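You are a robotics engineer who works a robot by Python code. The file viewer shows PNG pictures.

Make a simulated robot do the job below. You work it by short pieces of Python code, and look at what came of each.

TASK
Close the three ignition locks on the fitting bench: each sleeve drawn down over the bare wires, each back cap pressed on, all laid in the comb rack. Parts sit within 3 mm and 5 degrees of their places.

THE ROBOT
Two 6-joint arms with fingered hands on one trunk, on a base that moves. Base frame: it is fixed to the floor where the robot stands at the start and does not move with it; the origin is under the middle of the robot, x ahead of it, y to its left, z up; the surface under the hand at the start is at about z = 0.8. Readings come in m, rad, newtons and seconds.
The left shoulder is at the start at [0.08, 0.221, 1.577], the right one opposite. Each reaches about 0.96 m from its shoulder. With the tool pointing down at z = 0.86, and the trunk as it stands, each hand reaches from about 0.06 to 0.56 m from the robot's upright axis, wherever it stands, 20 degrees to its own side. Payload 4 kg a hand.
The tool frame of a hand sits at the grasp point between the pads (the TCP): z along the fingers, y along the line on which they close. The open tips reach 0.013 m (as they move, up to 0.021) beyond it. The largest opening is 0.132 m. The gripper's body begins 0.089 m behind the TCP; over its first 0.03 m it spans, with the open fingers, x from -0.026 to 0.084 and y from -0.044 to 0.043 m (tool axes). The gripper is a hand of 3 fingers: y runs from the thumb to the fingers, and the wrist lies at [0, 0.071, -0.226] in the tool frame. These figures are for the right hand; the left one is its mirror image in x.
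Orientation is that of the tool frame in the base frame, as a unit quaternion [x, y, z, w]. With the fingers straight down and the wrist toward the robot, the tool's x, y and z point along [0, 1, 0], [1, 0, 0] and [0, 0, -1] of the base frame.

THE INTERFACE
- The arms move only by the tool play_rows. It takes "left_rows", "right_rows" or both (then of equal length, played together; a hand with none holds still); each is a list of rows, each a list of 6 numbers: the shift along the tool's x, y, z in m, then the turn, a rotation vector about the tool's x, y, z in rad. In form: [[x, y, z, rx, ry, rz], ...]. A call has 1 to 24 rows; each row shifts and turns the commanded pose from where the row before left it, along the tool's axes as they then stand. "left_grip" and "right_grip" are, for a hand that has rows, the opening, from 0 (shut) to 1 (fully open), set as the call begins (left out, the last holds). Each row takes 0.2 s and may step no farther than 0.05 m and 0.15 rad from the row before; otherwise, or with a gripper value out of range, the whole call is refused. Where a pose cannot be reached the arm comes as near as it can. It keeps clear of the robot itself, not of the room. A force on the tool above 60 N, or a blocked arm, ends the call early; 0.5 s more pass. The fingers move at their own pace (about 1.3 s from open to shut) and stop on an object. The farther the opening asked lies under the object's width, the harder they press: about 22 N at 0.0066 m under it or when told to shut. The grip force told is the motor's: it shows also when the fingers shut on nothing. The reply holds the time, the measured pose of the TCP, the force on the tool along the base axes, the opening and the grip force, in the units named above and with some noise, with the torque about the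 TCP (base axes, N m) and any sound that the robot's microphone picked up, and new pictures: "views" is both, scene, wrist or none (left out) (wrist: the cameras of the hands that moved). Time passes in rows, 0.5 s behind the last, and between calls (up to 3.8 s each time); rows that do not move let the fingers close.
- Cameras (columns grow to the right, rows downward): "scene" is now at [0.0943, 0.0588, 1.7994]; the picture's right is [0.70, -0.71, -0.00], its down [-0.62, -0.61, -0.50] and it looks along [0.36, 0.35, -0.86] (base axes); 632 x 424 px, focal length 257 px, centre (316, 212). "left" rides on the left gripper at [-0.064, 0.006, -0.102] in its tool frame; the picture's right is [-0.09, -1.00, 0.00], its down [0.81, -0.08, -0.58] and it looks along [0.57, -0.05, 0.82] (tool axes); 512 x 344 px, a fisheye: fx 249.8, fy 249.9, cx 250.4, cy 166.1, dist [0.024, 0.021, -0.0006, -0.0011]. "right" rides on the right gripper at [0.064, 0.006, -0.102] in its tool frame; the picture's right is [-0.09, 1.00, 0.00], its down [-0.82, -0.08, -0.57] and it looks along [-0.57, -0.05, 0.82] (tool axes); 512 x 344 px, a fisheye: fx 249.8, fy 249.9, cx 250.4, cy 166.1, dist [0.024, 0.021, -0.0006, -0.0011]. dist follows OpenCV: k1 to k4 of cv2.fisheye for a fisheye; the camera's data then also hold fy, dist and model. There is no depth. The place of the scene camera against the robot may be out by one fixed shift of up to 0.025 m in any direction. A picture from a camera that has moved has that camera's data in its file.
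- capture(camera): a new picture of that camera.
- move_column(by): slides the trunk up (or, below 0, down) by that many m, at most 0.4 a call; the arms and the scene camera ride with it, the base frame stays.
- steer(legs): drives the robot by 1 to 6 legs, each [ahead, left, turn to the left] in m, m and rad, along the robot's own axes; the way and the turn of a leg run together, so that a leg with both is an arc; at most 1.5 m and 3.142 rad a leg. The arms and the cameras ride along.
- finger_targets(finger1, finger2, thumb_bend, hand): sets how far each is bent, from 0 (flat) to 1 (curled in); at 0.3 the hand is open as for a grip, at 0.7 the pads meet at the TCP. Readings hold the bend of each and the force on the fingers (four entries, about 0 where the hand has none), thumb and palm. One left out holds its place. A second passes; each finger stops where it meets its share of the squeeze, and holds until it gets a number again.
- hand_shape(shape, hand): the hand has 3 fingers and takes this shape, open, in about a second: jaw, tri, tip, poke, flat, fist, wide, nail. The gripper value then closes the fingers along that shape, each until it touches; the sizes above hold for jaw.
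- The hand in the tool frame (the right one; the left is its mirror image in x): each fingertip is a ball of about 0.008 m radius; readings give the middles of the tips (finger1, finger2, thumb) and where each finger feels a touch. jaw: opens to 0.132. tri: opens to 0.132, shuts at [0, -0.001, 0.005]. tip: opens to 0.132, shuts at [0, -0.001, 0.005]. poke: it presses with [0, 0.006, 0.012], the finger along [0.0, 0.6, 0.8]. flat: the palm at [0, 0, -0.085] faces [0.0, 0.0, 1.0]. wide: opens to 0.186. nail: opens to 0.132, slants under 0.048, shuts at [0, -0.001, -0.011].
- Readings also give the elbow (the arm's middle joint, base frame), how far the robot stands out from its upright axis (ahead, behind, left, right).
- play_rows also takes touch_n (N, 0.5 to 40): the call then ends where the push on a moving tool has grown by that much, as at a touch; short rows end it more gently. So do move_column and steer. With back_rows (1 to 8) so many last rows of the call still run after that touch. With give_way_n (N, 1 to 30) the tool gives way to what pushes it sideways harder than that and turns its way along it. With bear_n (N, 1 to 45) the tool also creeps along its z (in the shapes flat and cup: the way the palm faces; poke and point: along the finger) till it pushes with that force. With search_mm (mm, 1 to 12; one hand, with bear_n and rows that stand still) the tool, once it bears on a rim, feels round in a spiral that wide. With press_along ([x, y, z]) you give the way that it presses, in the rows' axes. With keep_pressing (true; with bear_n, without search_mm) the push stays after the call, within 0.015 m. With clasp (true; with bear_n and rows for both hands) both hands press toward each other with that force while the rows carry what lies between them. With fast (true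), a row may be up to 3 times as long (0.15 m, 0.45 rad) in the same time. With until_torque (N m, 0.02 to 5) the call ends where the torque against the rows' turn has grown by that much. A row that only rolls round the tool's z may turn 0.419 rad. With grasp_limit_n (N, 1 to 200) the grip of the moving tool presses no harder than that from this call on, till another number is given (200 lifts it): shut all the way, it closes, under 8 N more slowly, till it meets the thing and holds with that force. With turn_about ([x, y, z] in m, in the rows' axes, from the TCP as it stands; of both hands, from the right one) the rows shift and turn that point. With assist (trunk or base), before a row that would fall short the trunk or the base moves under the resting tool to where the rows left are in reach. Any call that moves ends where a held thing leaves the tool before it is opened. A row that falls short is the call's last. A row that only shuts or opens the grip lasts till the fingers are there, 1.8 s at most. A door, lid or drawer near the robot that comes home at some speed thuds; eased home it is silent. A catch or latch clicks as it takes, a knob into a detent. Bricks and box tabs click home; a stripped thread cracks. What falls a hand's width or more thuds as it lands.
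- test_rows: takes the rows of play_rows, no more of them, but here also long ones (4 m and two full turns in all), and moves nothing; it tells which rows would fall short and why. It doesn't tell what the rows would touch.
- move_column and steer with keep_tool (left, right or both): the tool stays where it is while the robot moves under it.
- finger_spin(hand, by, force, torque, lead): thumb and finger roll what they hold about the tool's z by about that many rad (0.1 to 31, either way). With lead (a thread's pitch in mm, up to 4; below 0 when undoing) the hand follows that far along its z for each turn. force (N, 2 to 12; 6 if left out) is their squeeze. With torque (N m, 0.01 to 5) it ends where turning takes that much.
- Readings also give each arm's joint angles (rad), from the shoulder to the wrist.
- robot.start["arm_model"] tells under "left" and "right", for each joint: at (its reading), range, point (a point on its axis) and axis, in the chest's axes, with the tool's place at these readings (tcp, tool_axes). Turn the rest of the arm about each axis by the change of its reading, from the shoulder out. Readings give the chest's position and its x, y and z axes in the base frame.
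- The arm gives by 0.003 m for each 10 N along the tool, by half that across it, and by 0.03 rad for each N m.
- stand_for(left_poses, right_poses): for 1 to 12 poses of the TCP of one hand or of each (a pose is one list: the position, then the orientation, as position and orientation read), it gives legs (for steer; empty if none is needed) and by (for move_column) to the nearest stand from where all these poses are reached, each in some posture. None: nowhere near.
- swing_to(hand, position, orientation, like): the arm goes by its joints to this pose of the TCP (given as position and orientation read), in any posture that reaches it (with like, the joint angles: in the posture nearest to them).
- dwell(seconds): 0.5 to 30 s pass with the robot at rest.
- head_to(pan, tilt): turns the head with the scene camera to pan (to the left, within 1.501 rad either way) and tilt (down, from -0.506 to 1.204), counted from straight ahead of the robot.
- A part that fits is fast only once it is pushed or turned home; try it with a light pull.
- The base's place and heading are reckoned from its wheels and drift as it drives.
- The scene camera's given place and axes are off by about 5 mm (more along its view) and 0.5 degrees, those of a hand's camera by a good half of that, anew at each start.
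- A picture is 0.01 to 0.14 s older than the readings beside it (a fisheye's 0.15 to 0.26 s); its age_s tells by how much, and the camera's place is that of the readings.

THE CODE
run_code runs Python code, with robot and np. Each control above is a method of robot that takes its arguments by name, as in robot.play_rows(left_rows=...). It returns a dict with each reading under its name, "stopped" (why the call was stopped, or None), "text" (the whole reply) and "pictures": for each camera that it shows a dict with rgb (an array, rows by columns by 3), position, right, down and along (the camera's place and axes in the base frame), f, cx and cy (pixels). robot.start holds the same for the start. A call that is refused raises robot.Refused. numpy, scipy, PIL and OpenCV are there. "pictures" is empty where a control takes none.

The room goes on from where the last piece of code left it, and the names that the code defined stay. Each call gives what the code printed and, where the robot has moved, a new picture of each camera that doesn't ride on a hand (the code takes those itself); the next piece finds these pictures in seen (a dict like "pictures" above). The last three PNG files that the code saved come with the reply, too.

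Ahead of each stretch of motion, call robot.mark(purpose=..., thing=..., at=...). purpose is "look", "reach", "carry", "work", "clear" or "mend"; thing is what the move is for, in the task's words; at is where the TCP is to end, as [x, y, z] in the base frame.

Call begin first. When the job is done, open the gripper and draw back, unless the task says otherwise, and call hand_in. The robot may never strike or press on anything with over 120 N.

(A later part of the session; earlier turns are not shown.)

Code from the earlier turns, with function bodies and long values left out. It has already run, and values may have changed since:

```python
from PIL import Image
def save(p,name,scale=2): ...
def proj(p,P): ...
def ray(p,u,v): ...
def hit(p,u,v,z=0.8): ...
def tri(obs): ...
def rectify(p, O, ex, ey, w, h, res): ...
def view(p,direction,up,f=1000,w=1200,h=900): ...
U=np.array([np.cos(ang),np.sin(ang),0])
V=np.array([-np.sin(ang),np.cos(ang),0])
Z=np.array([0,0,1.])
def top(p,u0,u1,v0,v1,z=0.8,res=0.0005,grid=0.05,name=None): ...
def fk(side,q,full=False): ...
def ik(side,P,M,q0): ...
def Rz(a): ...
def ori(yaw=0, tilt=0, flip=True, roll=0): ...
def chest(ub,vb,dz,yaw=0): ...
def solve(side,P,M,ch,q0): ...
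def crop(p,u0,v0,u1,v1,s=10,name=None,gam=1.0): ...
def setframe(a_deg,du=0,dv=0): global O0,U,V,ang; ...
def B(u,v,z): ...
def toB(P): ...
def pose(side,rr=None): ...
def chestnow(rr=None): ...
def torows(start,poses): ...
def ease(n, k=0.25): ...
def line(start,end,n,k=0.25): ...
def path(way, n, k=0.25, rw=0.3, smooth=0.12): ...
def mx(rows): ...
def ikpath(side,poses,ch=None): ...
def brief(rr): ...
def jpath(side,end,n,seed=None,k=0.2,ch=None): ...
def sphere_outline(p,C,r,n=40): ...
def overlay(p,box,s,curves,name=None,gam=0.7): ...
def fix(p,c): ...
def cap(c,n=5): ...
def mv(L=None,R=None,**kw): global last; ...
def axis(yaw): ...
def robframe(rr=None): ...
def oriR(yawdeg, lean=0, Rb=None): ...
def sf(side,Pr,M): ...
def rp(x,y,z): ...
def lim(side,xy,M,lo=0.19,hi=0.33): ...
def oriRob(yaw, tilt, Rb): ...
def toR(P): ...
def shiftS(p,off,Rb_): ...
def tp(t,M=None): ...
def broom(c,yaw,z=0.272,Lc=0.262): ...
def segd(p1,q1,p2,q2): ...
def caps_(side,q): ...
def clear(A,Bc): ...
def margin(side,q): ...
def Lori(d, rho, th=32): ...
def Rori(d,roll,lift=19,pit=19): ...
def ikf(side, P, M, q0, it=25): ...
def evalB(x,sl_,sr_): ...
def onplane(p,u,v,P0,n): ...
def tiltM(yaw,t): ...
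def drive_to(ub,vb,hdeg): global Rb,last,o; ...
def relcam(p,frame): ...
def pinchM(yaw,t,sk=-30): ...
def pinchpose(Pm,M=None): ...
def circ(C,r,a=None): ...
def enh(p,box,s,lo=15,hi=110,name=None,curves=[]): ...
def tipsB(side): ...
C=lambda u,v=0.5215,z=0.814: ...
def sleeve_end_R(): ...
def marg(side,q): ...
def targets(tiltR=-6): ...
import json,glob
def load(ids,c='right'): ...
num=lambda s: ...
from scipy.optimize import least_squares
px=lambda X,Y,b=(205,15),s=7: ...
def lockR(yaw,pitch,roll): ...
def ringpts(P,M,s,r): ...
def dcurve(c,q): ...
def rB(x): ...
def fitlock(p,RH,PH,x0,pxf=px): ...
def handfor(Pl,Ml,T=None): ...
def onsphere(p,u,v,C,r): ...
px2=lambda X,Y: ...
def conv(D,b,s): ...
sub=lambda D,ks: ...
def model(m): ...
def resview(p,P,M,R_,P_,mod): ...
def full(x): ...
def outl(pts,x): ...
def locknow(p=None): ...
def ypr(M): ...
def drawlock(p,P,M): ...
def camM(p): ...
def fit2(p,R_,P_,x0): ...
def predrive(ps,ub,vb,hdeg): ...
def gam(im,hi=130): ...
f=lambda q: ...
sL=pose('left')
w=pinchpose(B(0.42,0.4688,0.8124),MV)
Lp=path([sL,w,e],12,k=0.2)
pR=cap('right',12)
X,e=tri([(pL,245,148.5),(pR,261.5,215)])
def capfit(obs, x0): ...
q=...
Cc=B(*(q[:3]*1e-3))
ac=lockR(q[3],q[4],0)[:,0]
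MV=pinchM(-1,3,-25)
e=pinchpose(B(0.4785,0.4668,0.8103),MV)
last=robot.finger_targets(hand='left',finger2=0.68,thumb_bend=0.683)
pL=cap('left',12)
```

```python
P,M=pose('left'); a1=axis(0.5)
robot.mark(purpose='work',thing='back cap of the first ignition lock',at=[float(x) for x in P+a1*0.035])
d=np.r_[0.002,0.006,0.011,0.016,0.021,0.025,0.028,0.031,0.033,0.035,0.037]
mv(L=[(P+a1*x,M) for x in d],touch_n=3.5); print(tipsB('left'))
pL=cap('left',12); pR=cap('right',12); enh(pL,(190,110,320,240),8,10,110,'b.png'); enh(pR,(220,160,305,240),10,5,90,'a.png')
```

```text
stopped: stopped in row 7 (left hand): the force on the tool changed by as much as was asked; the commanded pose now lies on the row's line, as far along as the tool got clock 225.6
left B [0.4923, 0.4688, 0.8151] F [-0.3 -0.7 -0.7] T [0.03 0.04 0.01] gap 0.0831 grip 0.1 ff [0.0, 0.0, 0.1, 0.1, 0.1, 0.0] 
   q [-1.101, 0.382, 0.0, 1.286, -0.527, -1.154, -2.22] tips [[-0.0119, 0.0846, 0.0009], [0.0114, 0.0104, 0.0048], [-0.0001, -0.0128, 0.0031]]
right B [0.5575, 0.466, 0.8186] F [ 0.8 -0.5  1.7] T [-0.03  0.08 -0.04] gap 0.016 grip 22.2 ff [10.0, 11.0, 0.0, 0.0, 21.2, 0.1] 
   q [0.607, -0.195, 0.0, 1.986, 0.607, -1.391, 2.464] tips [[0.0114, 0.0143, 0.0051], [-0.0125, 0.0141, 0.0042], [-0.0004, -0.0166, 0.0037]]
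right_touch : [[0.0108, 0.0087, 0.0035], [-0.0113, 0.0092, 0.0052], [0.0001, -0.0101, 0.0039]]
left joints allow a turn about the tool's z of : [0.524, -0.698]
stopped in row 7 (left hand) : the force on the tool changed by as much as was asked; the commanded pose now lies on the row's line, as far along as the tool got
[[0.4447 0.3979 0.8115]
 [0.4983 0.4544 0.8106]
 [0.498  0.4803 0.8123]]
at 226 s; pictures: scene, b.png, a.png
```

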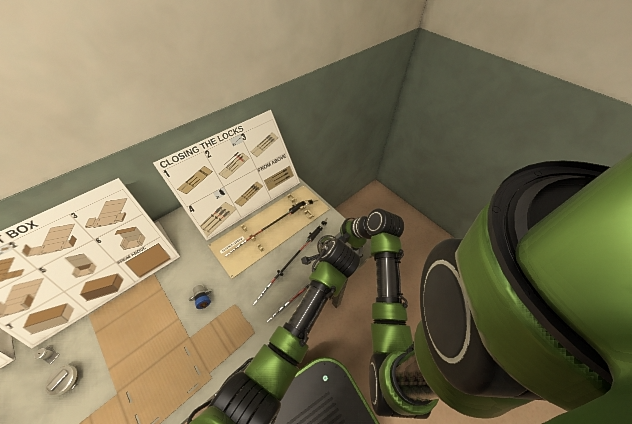

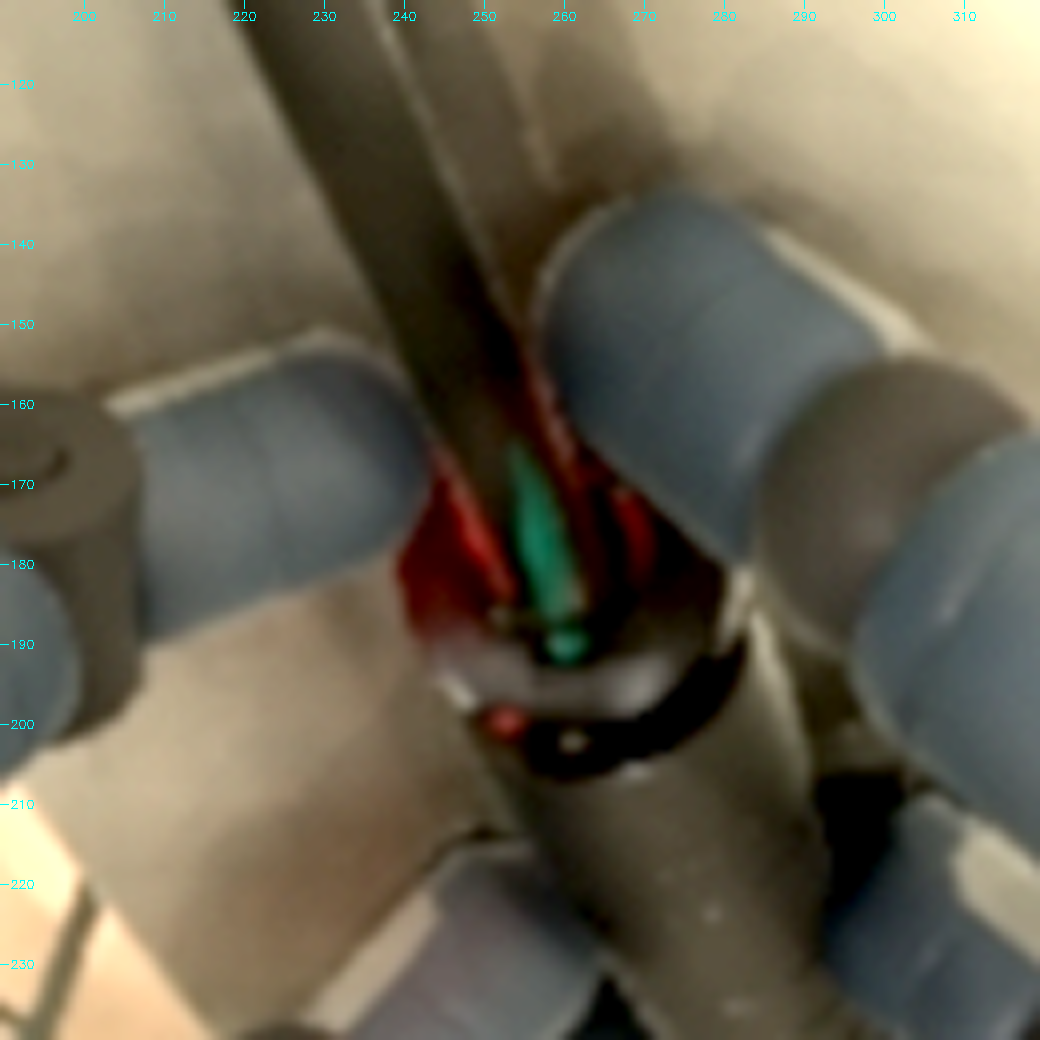

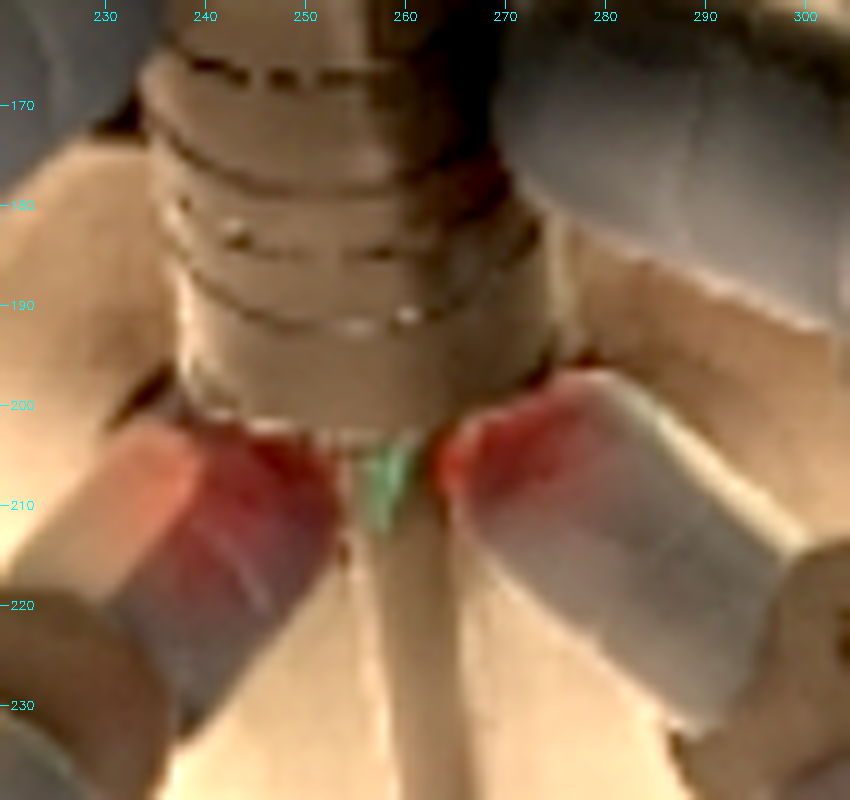

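```python
pL=cap('left',24)
enh(pL,(230,150,300,215),14,8,70,'a.png')
def f(q):
    C=B(*(q[:3]*1e-3)); a=lockR(q[3],q[4],0)[:,0]; out=[]
    c=proj(pL,circ(C,0.012,a)); t=np.linspace(0,1,400); c=np.stack([np.interp(t,np.linspace(0,1,48),c[:,i]) for i in range(2)],1)
    out+=[dcurve(c,np.array(z,float)) for z in [(239.3,181),(241,189),(246,195),(254,198.5),(264,199),(273,194.5),(279,187),(279.5,179),(243,172),(265,166)]]
    zb=q[2]-12*np.cos(np.radians(q[4]))+4.5*np.sin(np.radians(q[4]))*0
    return out+[(zb-797.5)*1]
s=least_squares(f,[510,467,806,0,-35]); print(s.x,np.std(s.fun)); q=s.x
Cc=B(*(q[:3]*1e-3)); ac=lockR(q[3],q[4],0)[:,0]
enh(pL,(230,150,300,215),14,8,70,'b.png',[proj(pL,circ(Cc+ac*s,0.012,ac)) for s in (0,0.0045)]+[proj(pL,circ(B(0.5225,0.4668,0.809),0.011))])
```

```text
[525.5617 463.4536 801.1855  -7.8102 -74.163 ] 0.47420769422927866
at 226 s; pictures: a.png, b.png
```

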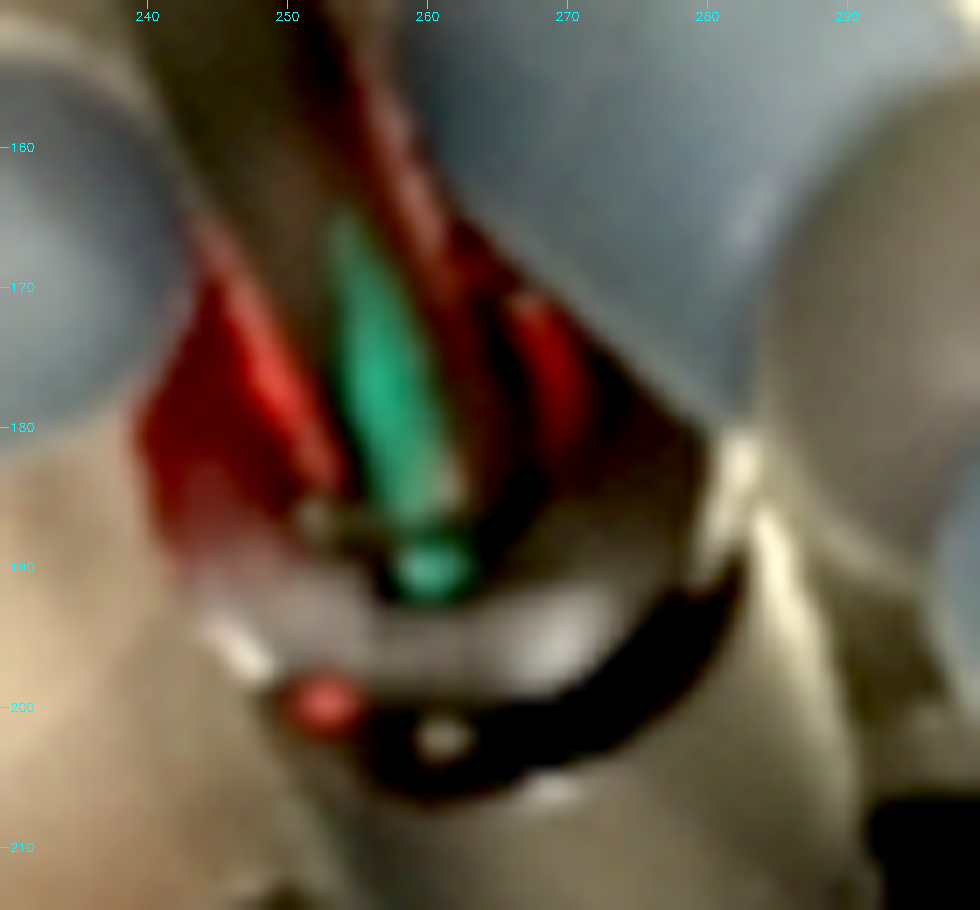

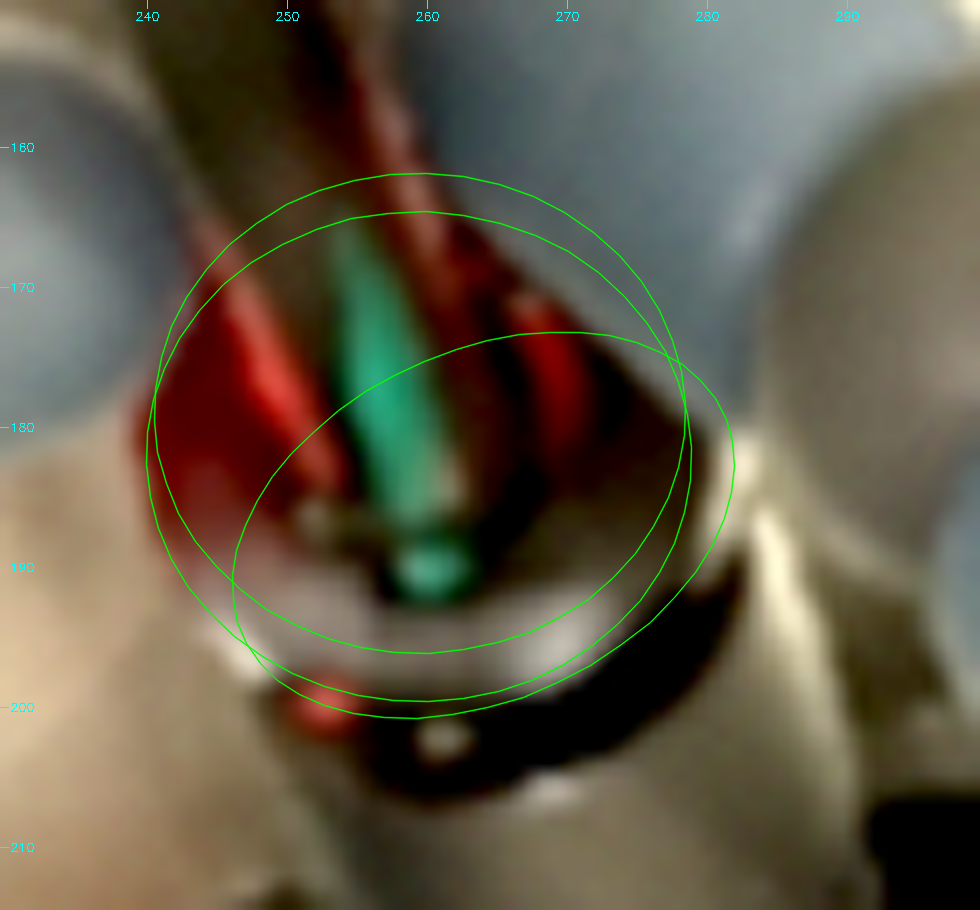

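```python
def f(q):
    C=B(*(q[:3]*1e-3)); a=lockR(q[3],q[4],0)[:,0]; out=[]
    c=proj(pL,circ(C,0.012,a)); t=np.linspace(0,1,400); c=np.stack([np.interp(t,np.linspace(0,1,48),c[:,i]) for i in range(2)],1)
    out+=[dcurve(c,np.array(z,float)) for z in [(239.3,181),(241,189),(246,195),(254,198.5),(264,199),(273,194.5),(279,187),(279.5,179),(243,172)]]
    zb=q[2]-12*np.cos(np.radians(q[4]))+4.5*np.sin(np.radians(q[4]))
    return out+[(zb-797.5)*0.5]
s=least_squares(f,[514,465,809,0,-25],bounds=([500,455,800,-30,-50],[525,475,815,30,15])); print(s.x,np.std(s.fun)); q=s.x
Cc=B(*(q[:3]*1e-3)); ac=lockR(q[3],q[4],0)[:,0]
pR=cap('right',16)
enh(pL,(230,150,300,215),14,8,70,'b.png',[proj(pL,circ(Cc+ac*s,0.012,ac)) for s in (0,0.0045)]+[proj(pL,circ(B(0.5245,0.4668,0.809),0.0105))])
enh(pR,(220,160,305,240),10,5,90,'a.png',[proj(pR,circ(Cc+ac*s,0.012,ac)) for s in (0,)]+[proj(pR,circ(B(0.5245,0.4668,0.809),0.0105))])
```

```text
[516.1024 466.5747 809.506   -0.9133 -24.9572] 0.5358183141397528
at 226 s; pictures: b.png, a.png
```

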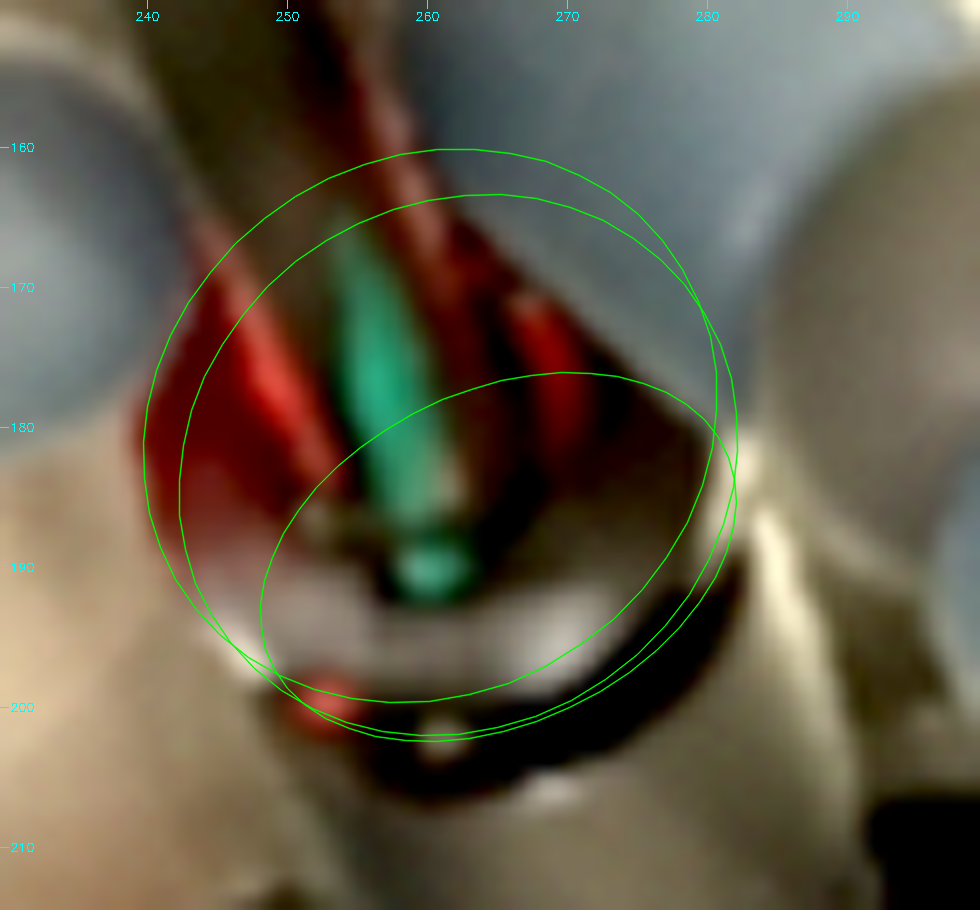

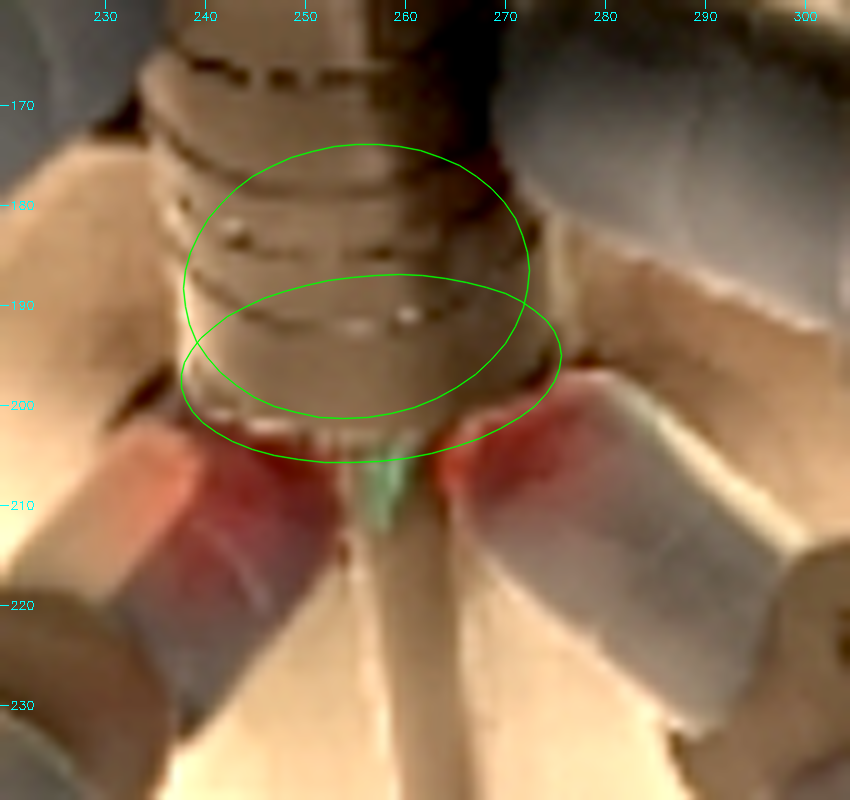

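```python
P,M=pose('left'); a1=axis(0)
dz=[(0.002,-0.0005),(0.0045,-0.001),(0.007,-0.001),(0.009,-0.0003),(0.011,0.0004),(0.013,0.0009),(0.0145,0.001),(0.016,0.001),(0.0175,0.001)]
mv(L=[(P+a1*x+Z*z,M) for x,z in dz],touch_n=5); print(tipsB('left'))
pL=cap('left',12); pR=cap('right',12); enh(pL,(200,130,310,230),9,8,80,'b.png'); enh(pR,(220,160,305,240),10,5,90,'a.png')
```

```text
stopped: None clock 228.2
left B [0.509, 0.4702, 0.8159] F [-3.3  1.1  1.3] T [-0.03 -0.03 -0.03] gap 0.082 grip 2.0 ff [0.1, 2.0, 0.1, 0.0, 1.7, 0.0] 
   q [-1.108, 0.433, 0.0, 1.211, -0.536, -1.138, -2.199] tips [[-0.0119, 0.0846, 0.0009], [0.0125, 0.0122, 0.0061], [0.0006, -0.0122, 0.0051]]
right B [0.5591, 0.4665, 0.8186] F [2.1 0.6 0.6] T [-0.    0.04  0.  ] gap 0.0165 grip 22.1 ff [10.0, 10.8, 0.0, 0.0, 20.8, 0.0] 
   q [0.609, -0.194, 0.0, 1.986, 0.607, -1.391, 2.463] tips [[0.0114, 0.0143, 0.0051], [-0.0115, 0.0163, 0.0041], [-0.0004, -0.0166, 0.0037]]
left_touch : [None, [0.016, 0.009, 0.0065], [0.0043, -0.0116, 0.0066]]
right_touch : [[0.0106, 0.0093, 0.0041], [-0.0117, 0.0104, 0.006], [0.0006, -0.0102, 0.0045]]
left joints allow a turn about the tool's z of : [0.524, -0.349]
[[0.4613 0.3994 0.8124]
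 [0.5152 0.4538 0.8101]
 [0.5151 0.4809 0.8111]]
at 228 s; pictures: scene, b.png, a.png
```

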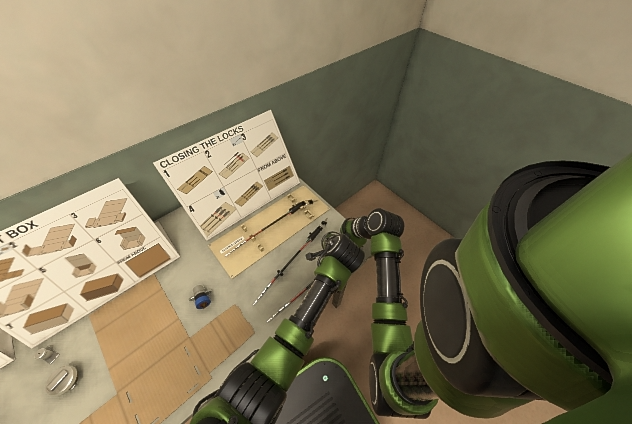

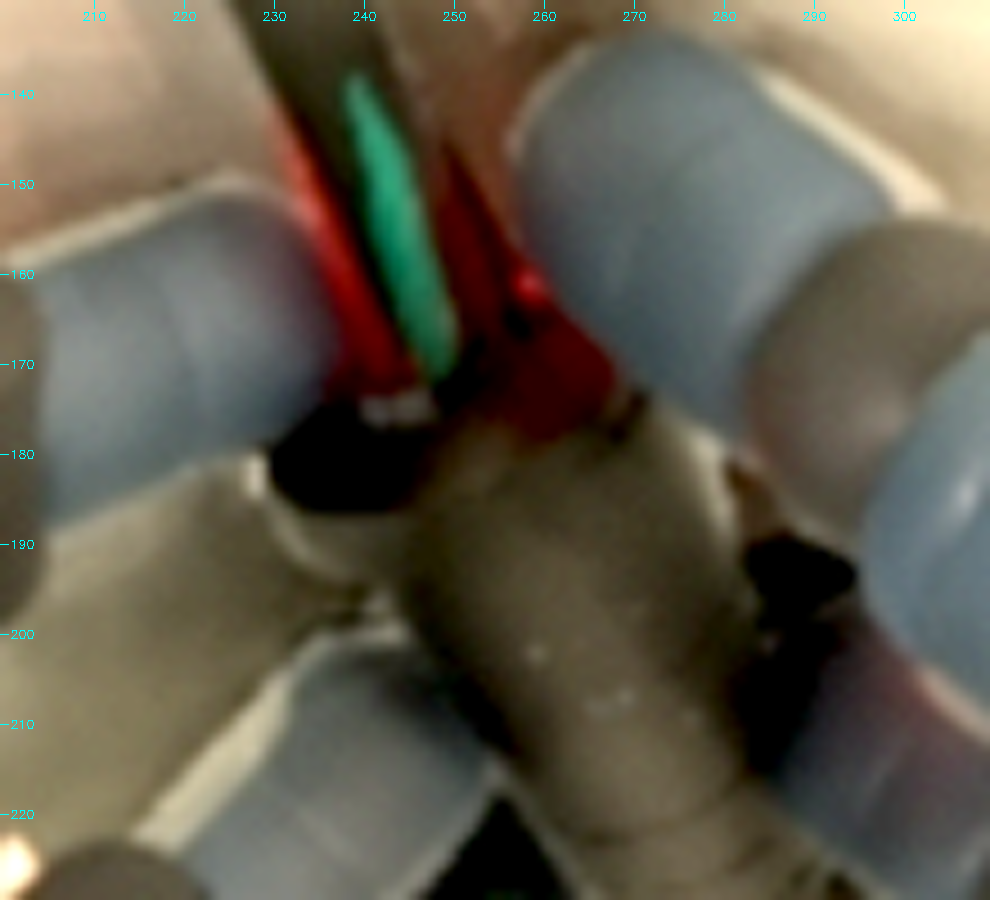

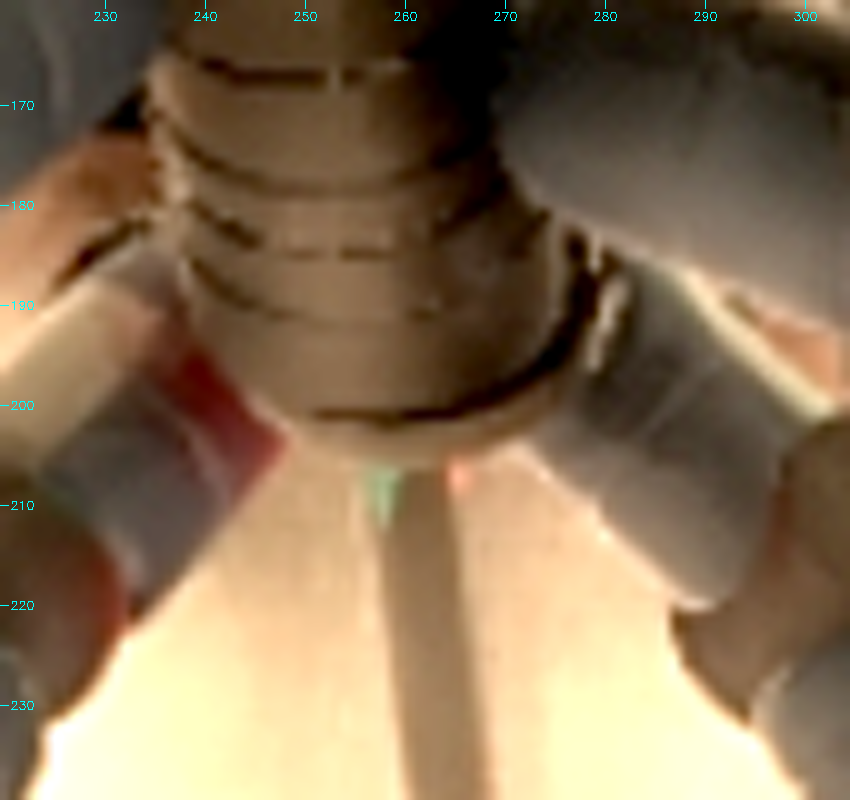

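```python
P,M=pose('left')
mv(L=[(P+V*0.0013,M),(P+V*0.0026,M)]); print(tipsB('left'))
pL=cap('left',12); pR=cap('right',12); enh(pL,(200,130,310,230),9,8,80,'b.png'); enh(pR,(220,160,305,240),10,5,90,'a.png')
```

```text
stopped: stopped in row 2 (left hand): the held thing left the tool; the commanded pose is now the measured one clock 229.6
left B [0.5102, 0.4717, 0.8153] F [-2.3 -1.9 -0.1] T [ 0.02  0.01 -0.07] gap 0.0826 grip 1.8 ff [0.0, 3.2, 0.0, 0.0, 0.4, 0.1] 
   q [-1.107, 0.435, 0.0, 1.206, -0.534, -1.133, -2.201] tips [[-0.0119, 0.0846, 0.0009], [0.0122, 0.0108, 0.0041], [-0.0001, -0.0119, 0.003]]
right B [0.5595, 0.4673, 0.8194] F [2.1 0.9 1.4] T [-0.01 -0.03 -0.01] gap 0.0165 grip 21.8 ff [10.1, 9.7, 0.1, 0.1, 21.2, 0.0] 
   q [0.611, -0.192, 0.0, 1.986, 0.607, -1.393, 2.463] tips [[0.0114, 0.0143, 0.0051], [-0.0121, 0.015, 0.0036], [-0.0004, -0.0166, 0.0037]]
left_touch : [None, [0.0148, 0.0067, 0.0053], [0.0085, -0.0106, 0.0042]]
right_touch : [[0.0105, 0.0084, 0.0048], [-0.011, 0.0097, 0.0058], [0.0005, -0.0105, 0.0039]]
left joints allow a turn about the tool's z of : [0.524, -0.349]
stopped in row 2 (left hand) : the held thing left the tool; the commanded pose is now the measured one
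[[0.4625 0.4009 0.8118]
 [0.5166 0.4567 0.8115]
 [0.5154 0.4825 0.8126]]
at 230 s; pictures: scene, b.png, a.png
```

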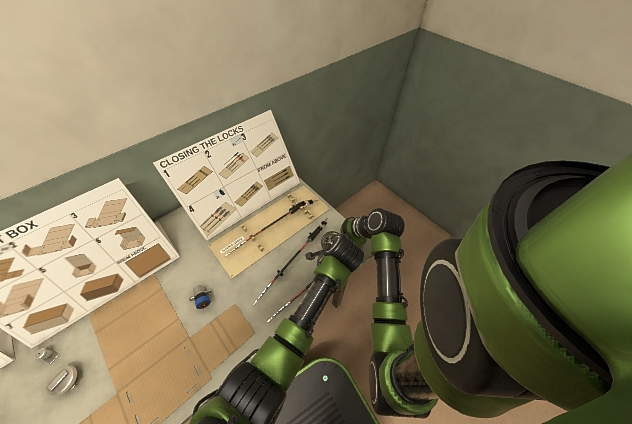

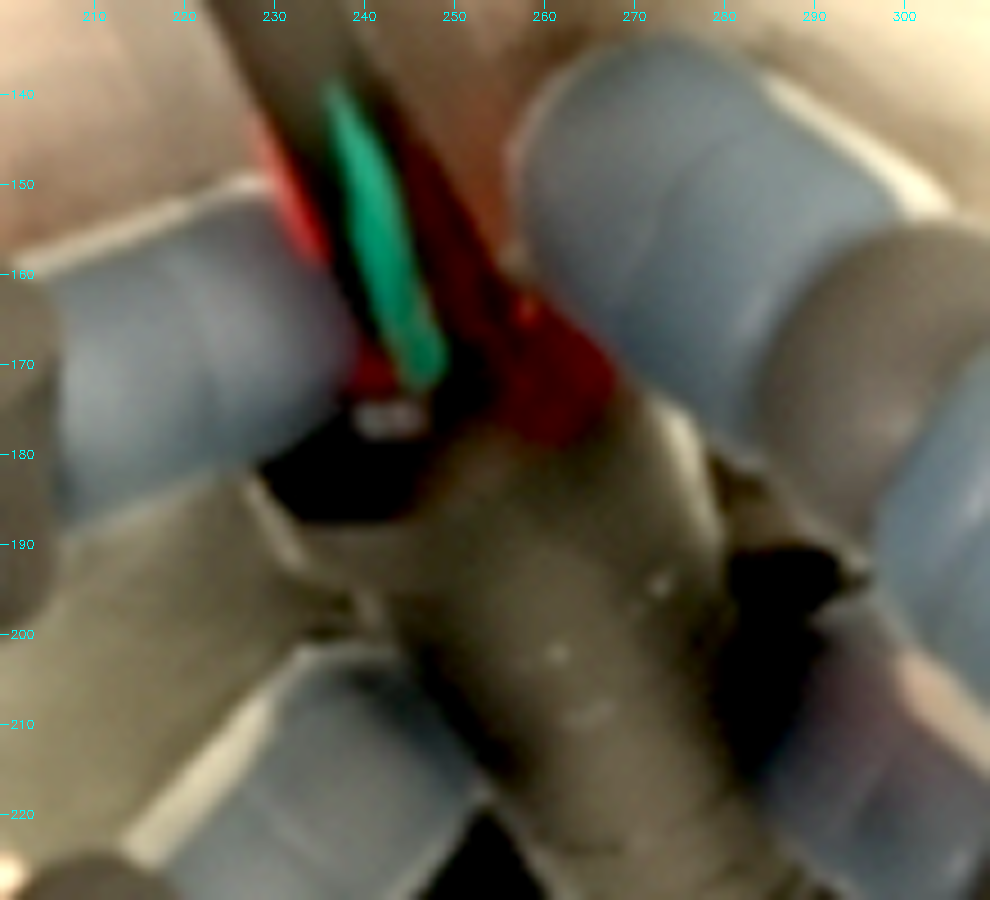

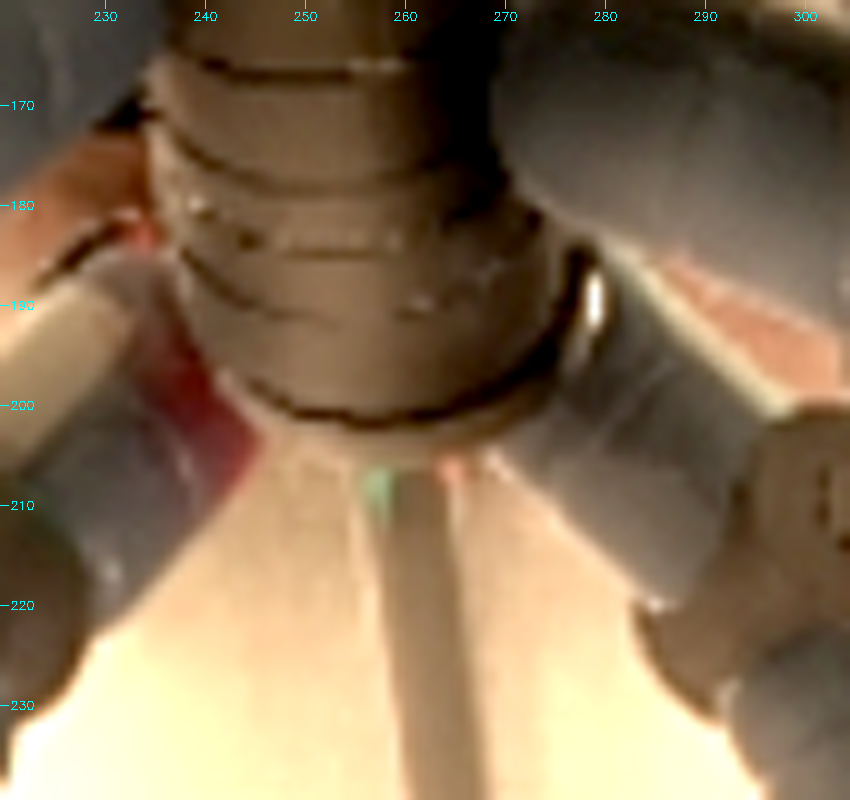

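```python
P,M=pose('left')
mv(L=[(P+U*0.0016*i+V*0.0008*min(1,i/2),M) for i in range(1,9)],touch_n=22); print(tipsB('left'))
pL=cap('left',12); pR=cap('right',12); enh(pL,(200,130,310,230),9,8,80,'b.png'); enh(pR,(220,160,305,240),10,5,90,'a.png')
```

```text
stopped: stopped in row 4 (left hand): the held thing left the tool; the commanded pose is now the measured one clock 231.0
left B [0.5117, 0.4718, 0.8154] F [-3.7 -2.   1.5] T [-0.03  0.02 -0.06] gap 0.083 grip 3.2 ff [0.1, 5.9, 0.0, 0.0, 0.9, 0.0] 
   q [-1.105, 0.44, 0.0, 1.201, -0.534, -1.133, -2.201] tips [[-0.0119, 0.0846, 0.0009], [0.0128, 0.0112, 0.0067], [-0.0007, -0.0131, 0.0042]]
right B [0.562, 0.4667, 0.8198] F [ 3.6  1.2 -0.3] T [ 0.05 -0.05  0.05] gap 0.0166 grip 22.2 ff [10.1, 10.2, 0.1, 0.0, 21.3, 0.0] 
   q [0.613, -0.19, 0.0, 1.984, 0.609, -1.396, 2.459] tips [[0.0114, 0.0143, 0.0051], [-0.0121, 0.015, 0.0036], [-0.0004, -0.0166, 0.0037]]
left_touch : [None, [0.012, 0.0078, 0.0071], [0.0082, -0.0109, 0.0041]]
right_touch : [[0.0102, 0.0094, 0.0044], [-0.0112, 0.0094, 0.0058], [0.0, -0.0103, 0.0041]]
left joints allow a turn about the tool's z of : [0.524, -0.349]
heard : snap
stopped in row 4 (left hand) : the held thing left the tool; the commanded pose is now the measured one
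[[0.4638 0.4011 0.8119]
 [0.5185 0.4562 0.809 ]
 [0.517  0.4839 0.8115]]
at 231 s; pictures: scene, b.png, a.png
```

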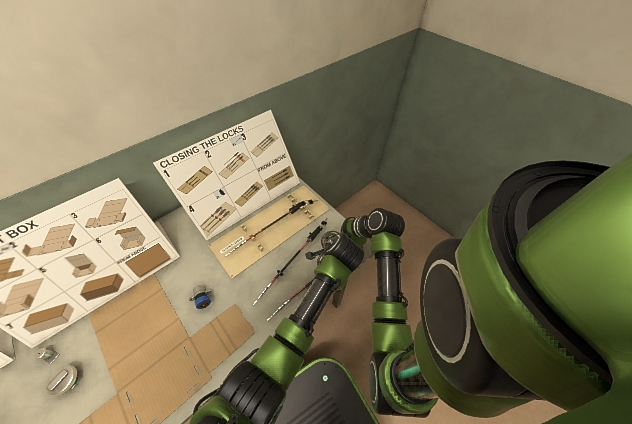

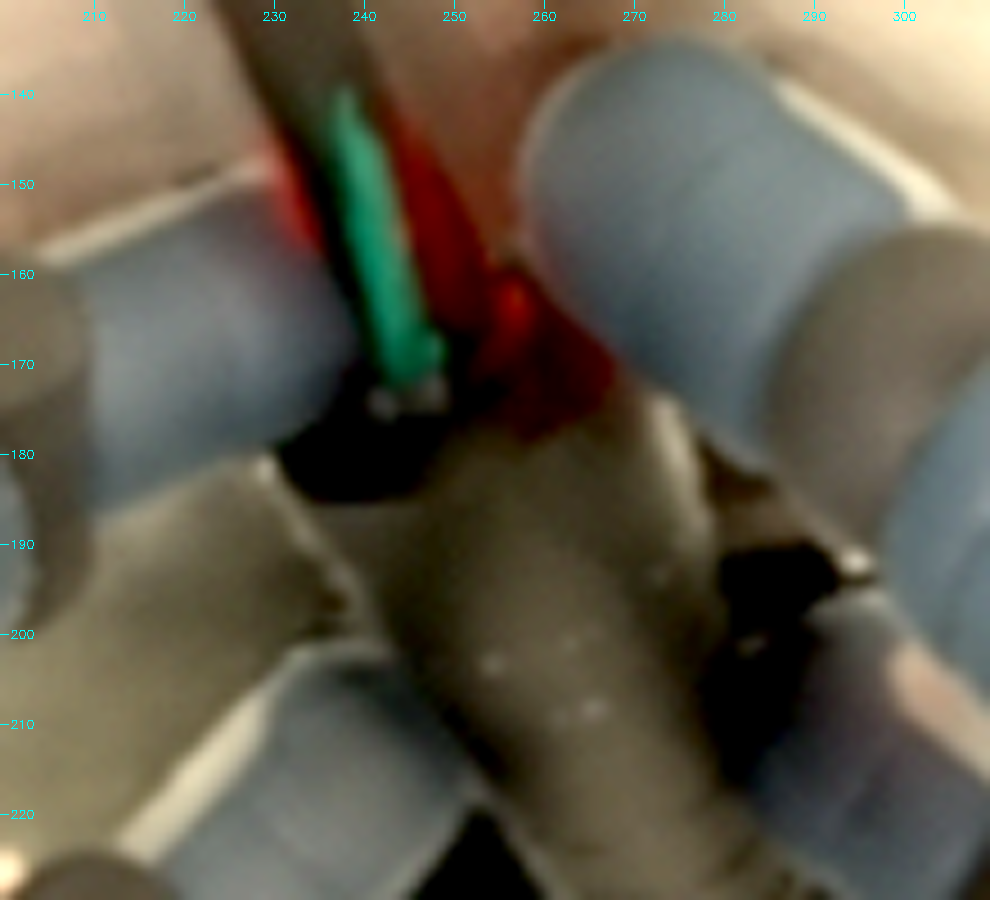

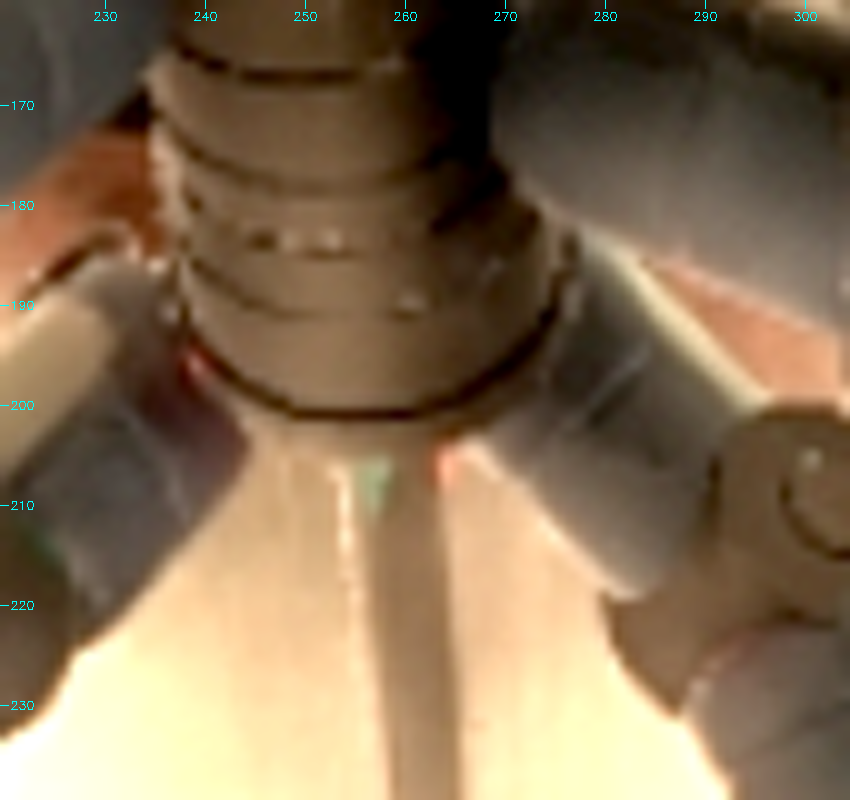

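```python
def findpics(c,posB,tol=0.002):
    fs=sorted(glob.glob('pics/*_%s.json'%c),key=num)[-400:]
    return [f for f in fs if np.linalg.norm(toB(json.load(open(f))['position'])-posB)<tol]
for c in ('left','right'):
    fs=sorted(glob.glob('pics/*_%s.json'%c),key=num)[-220:]; prev=None
    for f in fs:
        b=toB(json.load(open(f))['position'])
        if prev is None or np.linalg.norm(b-prev)>0.01: print(f,b)
        prev=b
```

```text
pics/1138_left.json [-0.1223  0.4707  1.0411]
pics/1299_left.json [0.1171 0.4944 1.0419]
pics/1600_left.json [0.2829 0.4952 0.9906]
pics/1677_left.json [0.2843 0.5    0.9182]
pics/1720_left.json [0.3353 0.4983 0.9196]
pics/1747_left.json [0.4271 0.4891 0.9172]
pics/1775_left.json [0.4057 0.4905 0.915 ]
pics/1789_left.json [0.4261 0.4924 0.9151]
pics/1855_left.json [0.444  0.4918 0.9145]
pics/1507_right.json [0.6364 0.7474 0.9172]
pics/1521_right.json [0.6289 0.7504 0.9086]
pics/1551_right.json [0.622  0.7324 0.9157]
pics/1588_right.json [0.6462 0.4569 0.9672]
pics/1661_right.json [0.639  0.4579 0.9041]
at 231 s; pictures: none, as the robot has not moved
```

```python
hL_=load(findpics('left',np.array([0.2829,0.4952,0.9906]))[-20:],'left'); hR_=load(findpics('right',np.array([0.6462,0.4569,0.9672]))[-20:],'right')
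a=top(hR_,0.44,0.64,0.56,0.63,0.809,0.00015,0.01); b=top(hL_,0.30,0.50,0.53,0.60,0.809,0.00015,0.01)
Image.fromarray(gam(np.vstack([a,b]))).save('a.png')
```

```text
at 231 s; pictures: a.png
```

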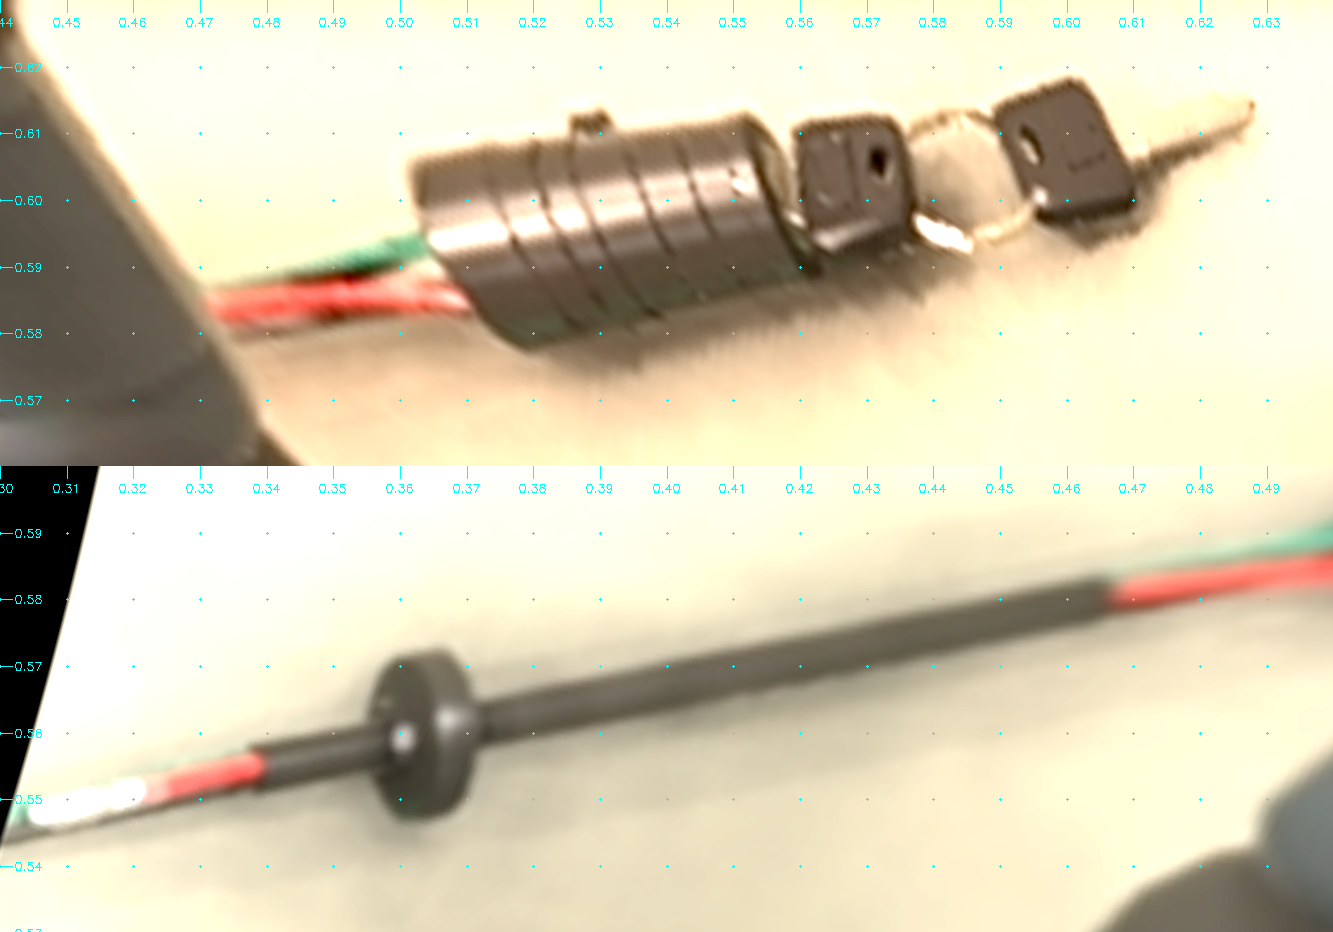

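```python
yw2=11.4; a2=axis(yw2)
MP2=pinchM(yw2,1.5,-29)
hR=(B(0.5455,0.5984,0.852),ori(yw2,-12)); hL=pinchpose(B(0.348,0.5567,0.846),MP2)
sR=pose('right'); sL=pose('left')
Lp=path([sL,(sL[0]-U*0.012+Z*0.004,sL[1]),(sL[0]-U*0.035+Z*0.042,sL[1]),(B(0.39,0.53,0.865),MP2),hL],16,smooth=0.07)
Rp=[sR,sR]+path([sR,(sR[0]+Z*0.045,sR[1]),(B(0.55,0.56,0.872),ori(9,-12)),hR],14,smooth=0.09)
print(mx(torows(sR,Rp)),mx(torows(sL,Lp))); print(np.round(ikpath('right',Rp)[[4,8,15]],2)); print(np.round(ikpath('left',Lp)[[4,8,15]],2))
print(np.round([np.r_[toB(l[0]),toB(r[0])] for l,r in zip(Lp,Rp)],3))
```

```text
(16, np.float64(0.0159), np.float64(0.028)) (16, np.float64(0.0167), np.float64(0.024))
[[ 0.6  -0.17  0.    2.05  0.6  -1.46  2.52  0.  ]
 [ 0.5  -0.06  0.    2.    0.58 -1.5   2.57  0.  ]
 [ 0.36  0.13  0.    1.74  0.58 -1.43  2.54  0.  ]]
[[-1.07  0.34  0.    1.46 -0.49 -1.26 -2.31  0.  ]
 [-0.98  0.26  0.    1.6  -0.48 -1.32 -2.35  0.  ]
 [-0.81  0.15  0.    1.71 -0.42 -1.29 -2.46  0.  ]]
[[0.507 0.472 0.817 0.562 0.467 0.82 ]
 [0.501 0.472 0.822 0.562 0.467 0.82 ]
 [0.493 0.472 0.831 0.562 0.467 0.824]
 [0.484 0.472 0.845 0.562 0.467 0.834]
 [0.474 0.475 0.855 0.562 0.467 0.847]
 [0.461 0.482 0.859 0.561 0.471 0.86 ]
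 [0.447 0.492 0.86  0.56  0.481 0.866]
 [0.433 0.501 0.861 0.558 0.497 0.867]
 [0.419 0.51  0.862 0.556 0.513 0.868]
 [0.406 0.52  0.864 0.554 0.528 0.87 ]
 [0.392 0.529 0.864 0.552 0.544 0.871]
 [0.378 0.537 0.861 0.55  0.559 0.87 ]
 [0.364 0.545 0.857 0.548 0.574 0.865]
 [0.353 0.552 0.854 0.547 0.586 0.858]
 [0.346 0.556 0.852 0.546 0.594 0.854]
 [0.342 0.558 0.851 0.546 0.598 0.852]]
at 231 s; pictures: none, as the robot has not moved
```

```python
robot.mark(purpose='reach',thing='second ignition lock',at=[float(x) for x in B(0.5455,0.5984,0.817)])
mv(L=Lp,R=Rp,right_grip=0.3)
pR=cap('right',16); pL=cap('left',16)
a=top(pR,0.46,0.62,0.56,0.63,0.809,0.00012,0.01); b=top(pL,0.31,0.47,0.53,0.60,0.809,0.00012,0.01)
Image.fromarray(gam(np.vstack([a,b]))).save('a.png')
save(pL,'b.png'); enh(pR,(205,40,305,210),7,5,110,'c.png')
```

```text
stopped: stopped in row 3 (left hand): the held thing left the tool; the commanded pose is now the measured one clock 232.4
left B [0.5067, 0.4712, 0.8185] F [-0.3 -0.4 -0.6] T [-0.05  0.01 -0.02] gap 0.0826 grip 0.1 ff [0.0, 0.1, 0.1, 0.1, 0.0, 0.1] 
   q [-1.103, 0.424, 0.0, 1.23, -0.531, -1.145, -2.211] tips [[-0.0119, 0.0846, 0.0009], [0.0116, 0.0104, 0.0053], [-0.0007, -0.0131, 0.0042]]
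right B [0.5615, 0.4664, 0.8195] F [0.5 0.  0.2] T [0.05 0.   0.01] gap 0.039 grip 0.0 ff [0.0, 0.0, 0.1, 0.0, 0.0, 0.1] 
   q [0.613, -0.19, 0.0, 1.984, 0.609, -1.395, 2.461] tips [[0.0115, 0.0277, 0.0056], [-0.0126, 0.0273, 0.0048], [0.0001, -0.0294, 0.0043]]
left joints allow a turn about the tool's z of : [0.524, -0.524]
right joints allow a turn about the tool's z of : [0.349, -1.047]
stopped in row 3 (left hand) : the held thing left the tool; the commanded pose is now the measured one
at 232 s; pictures: scene, a.png, b.png, c.png
```

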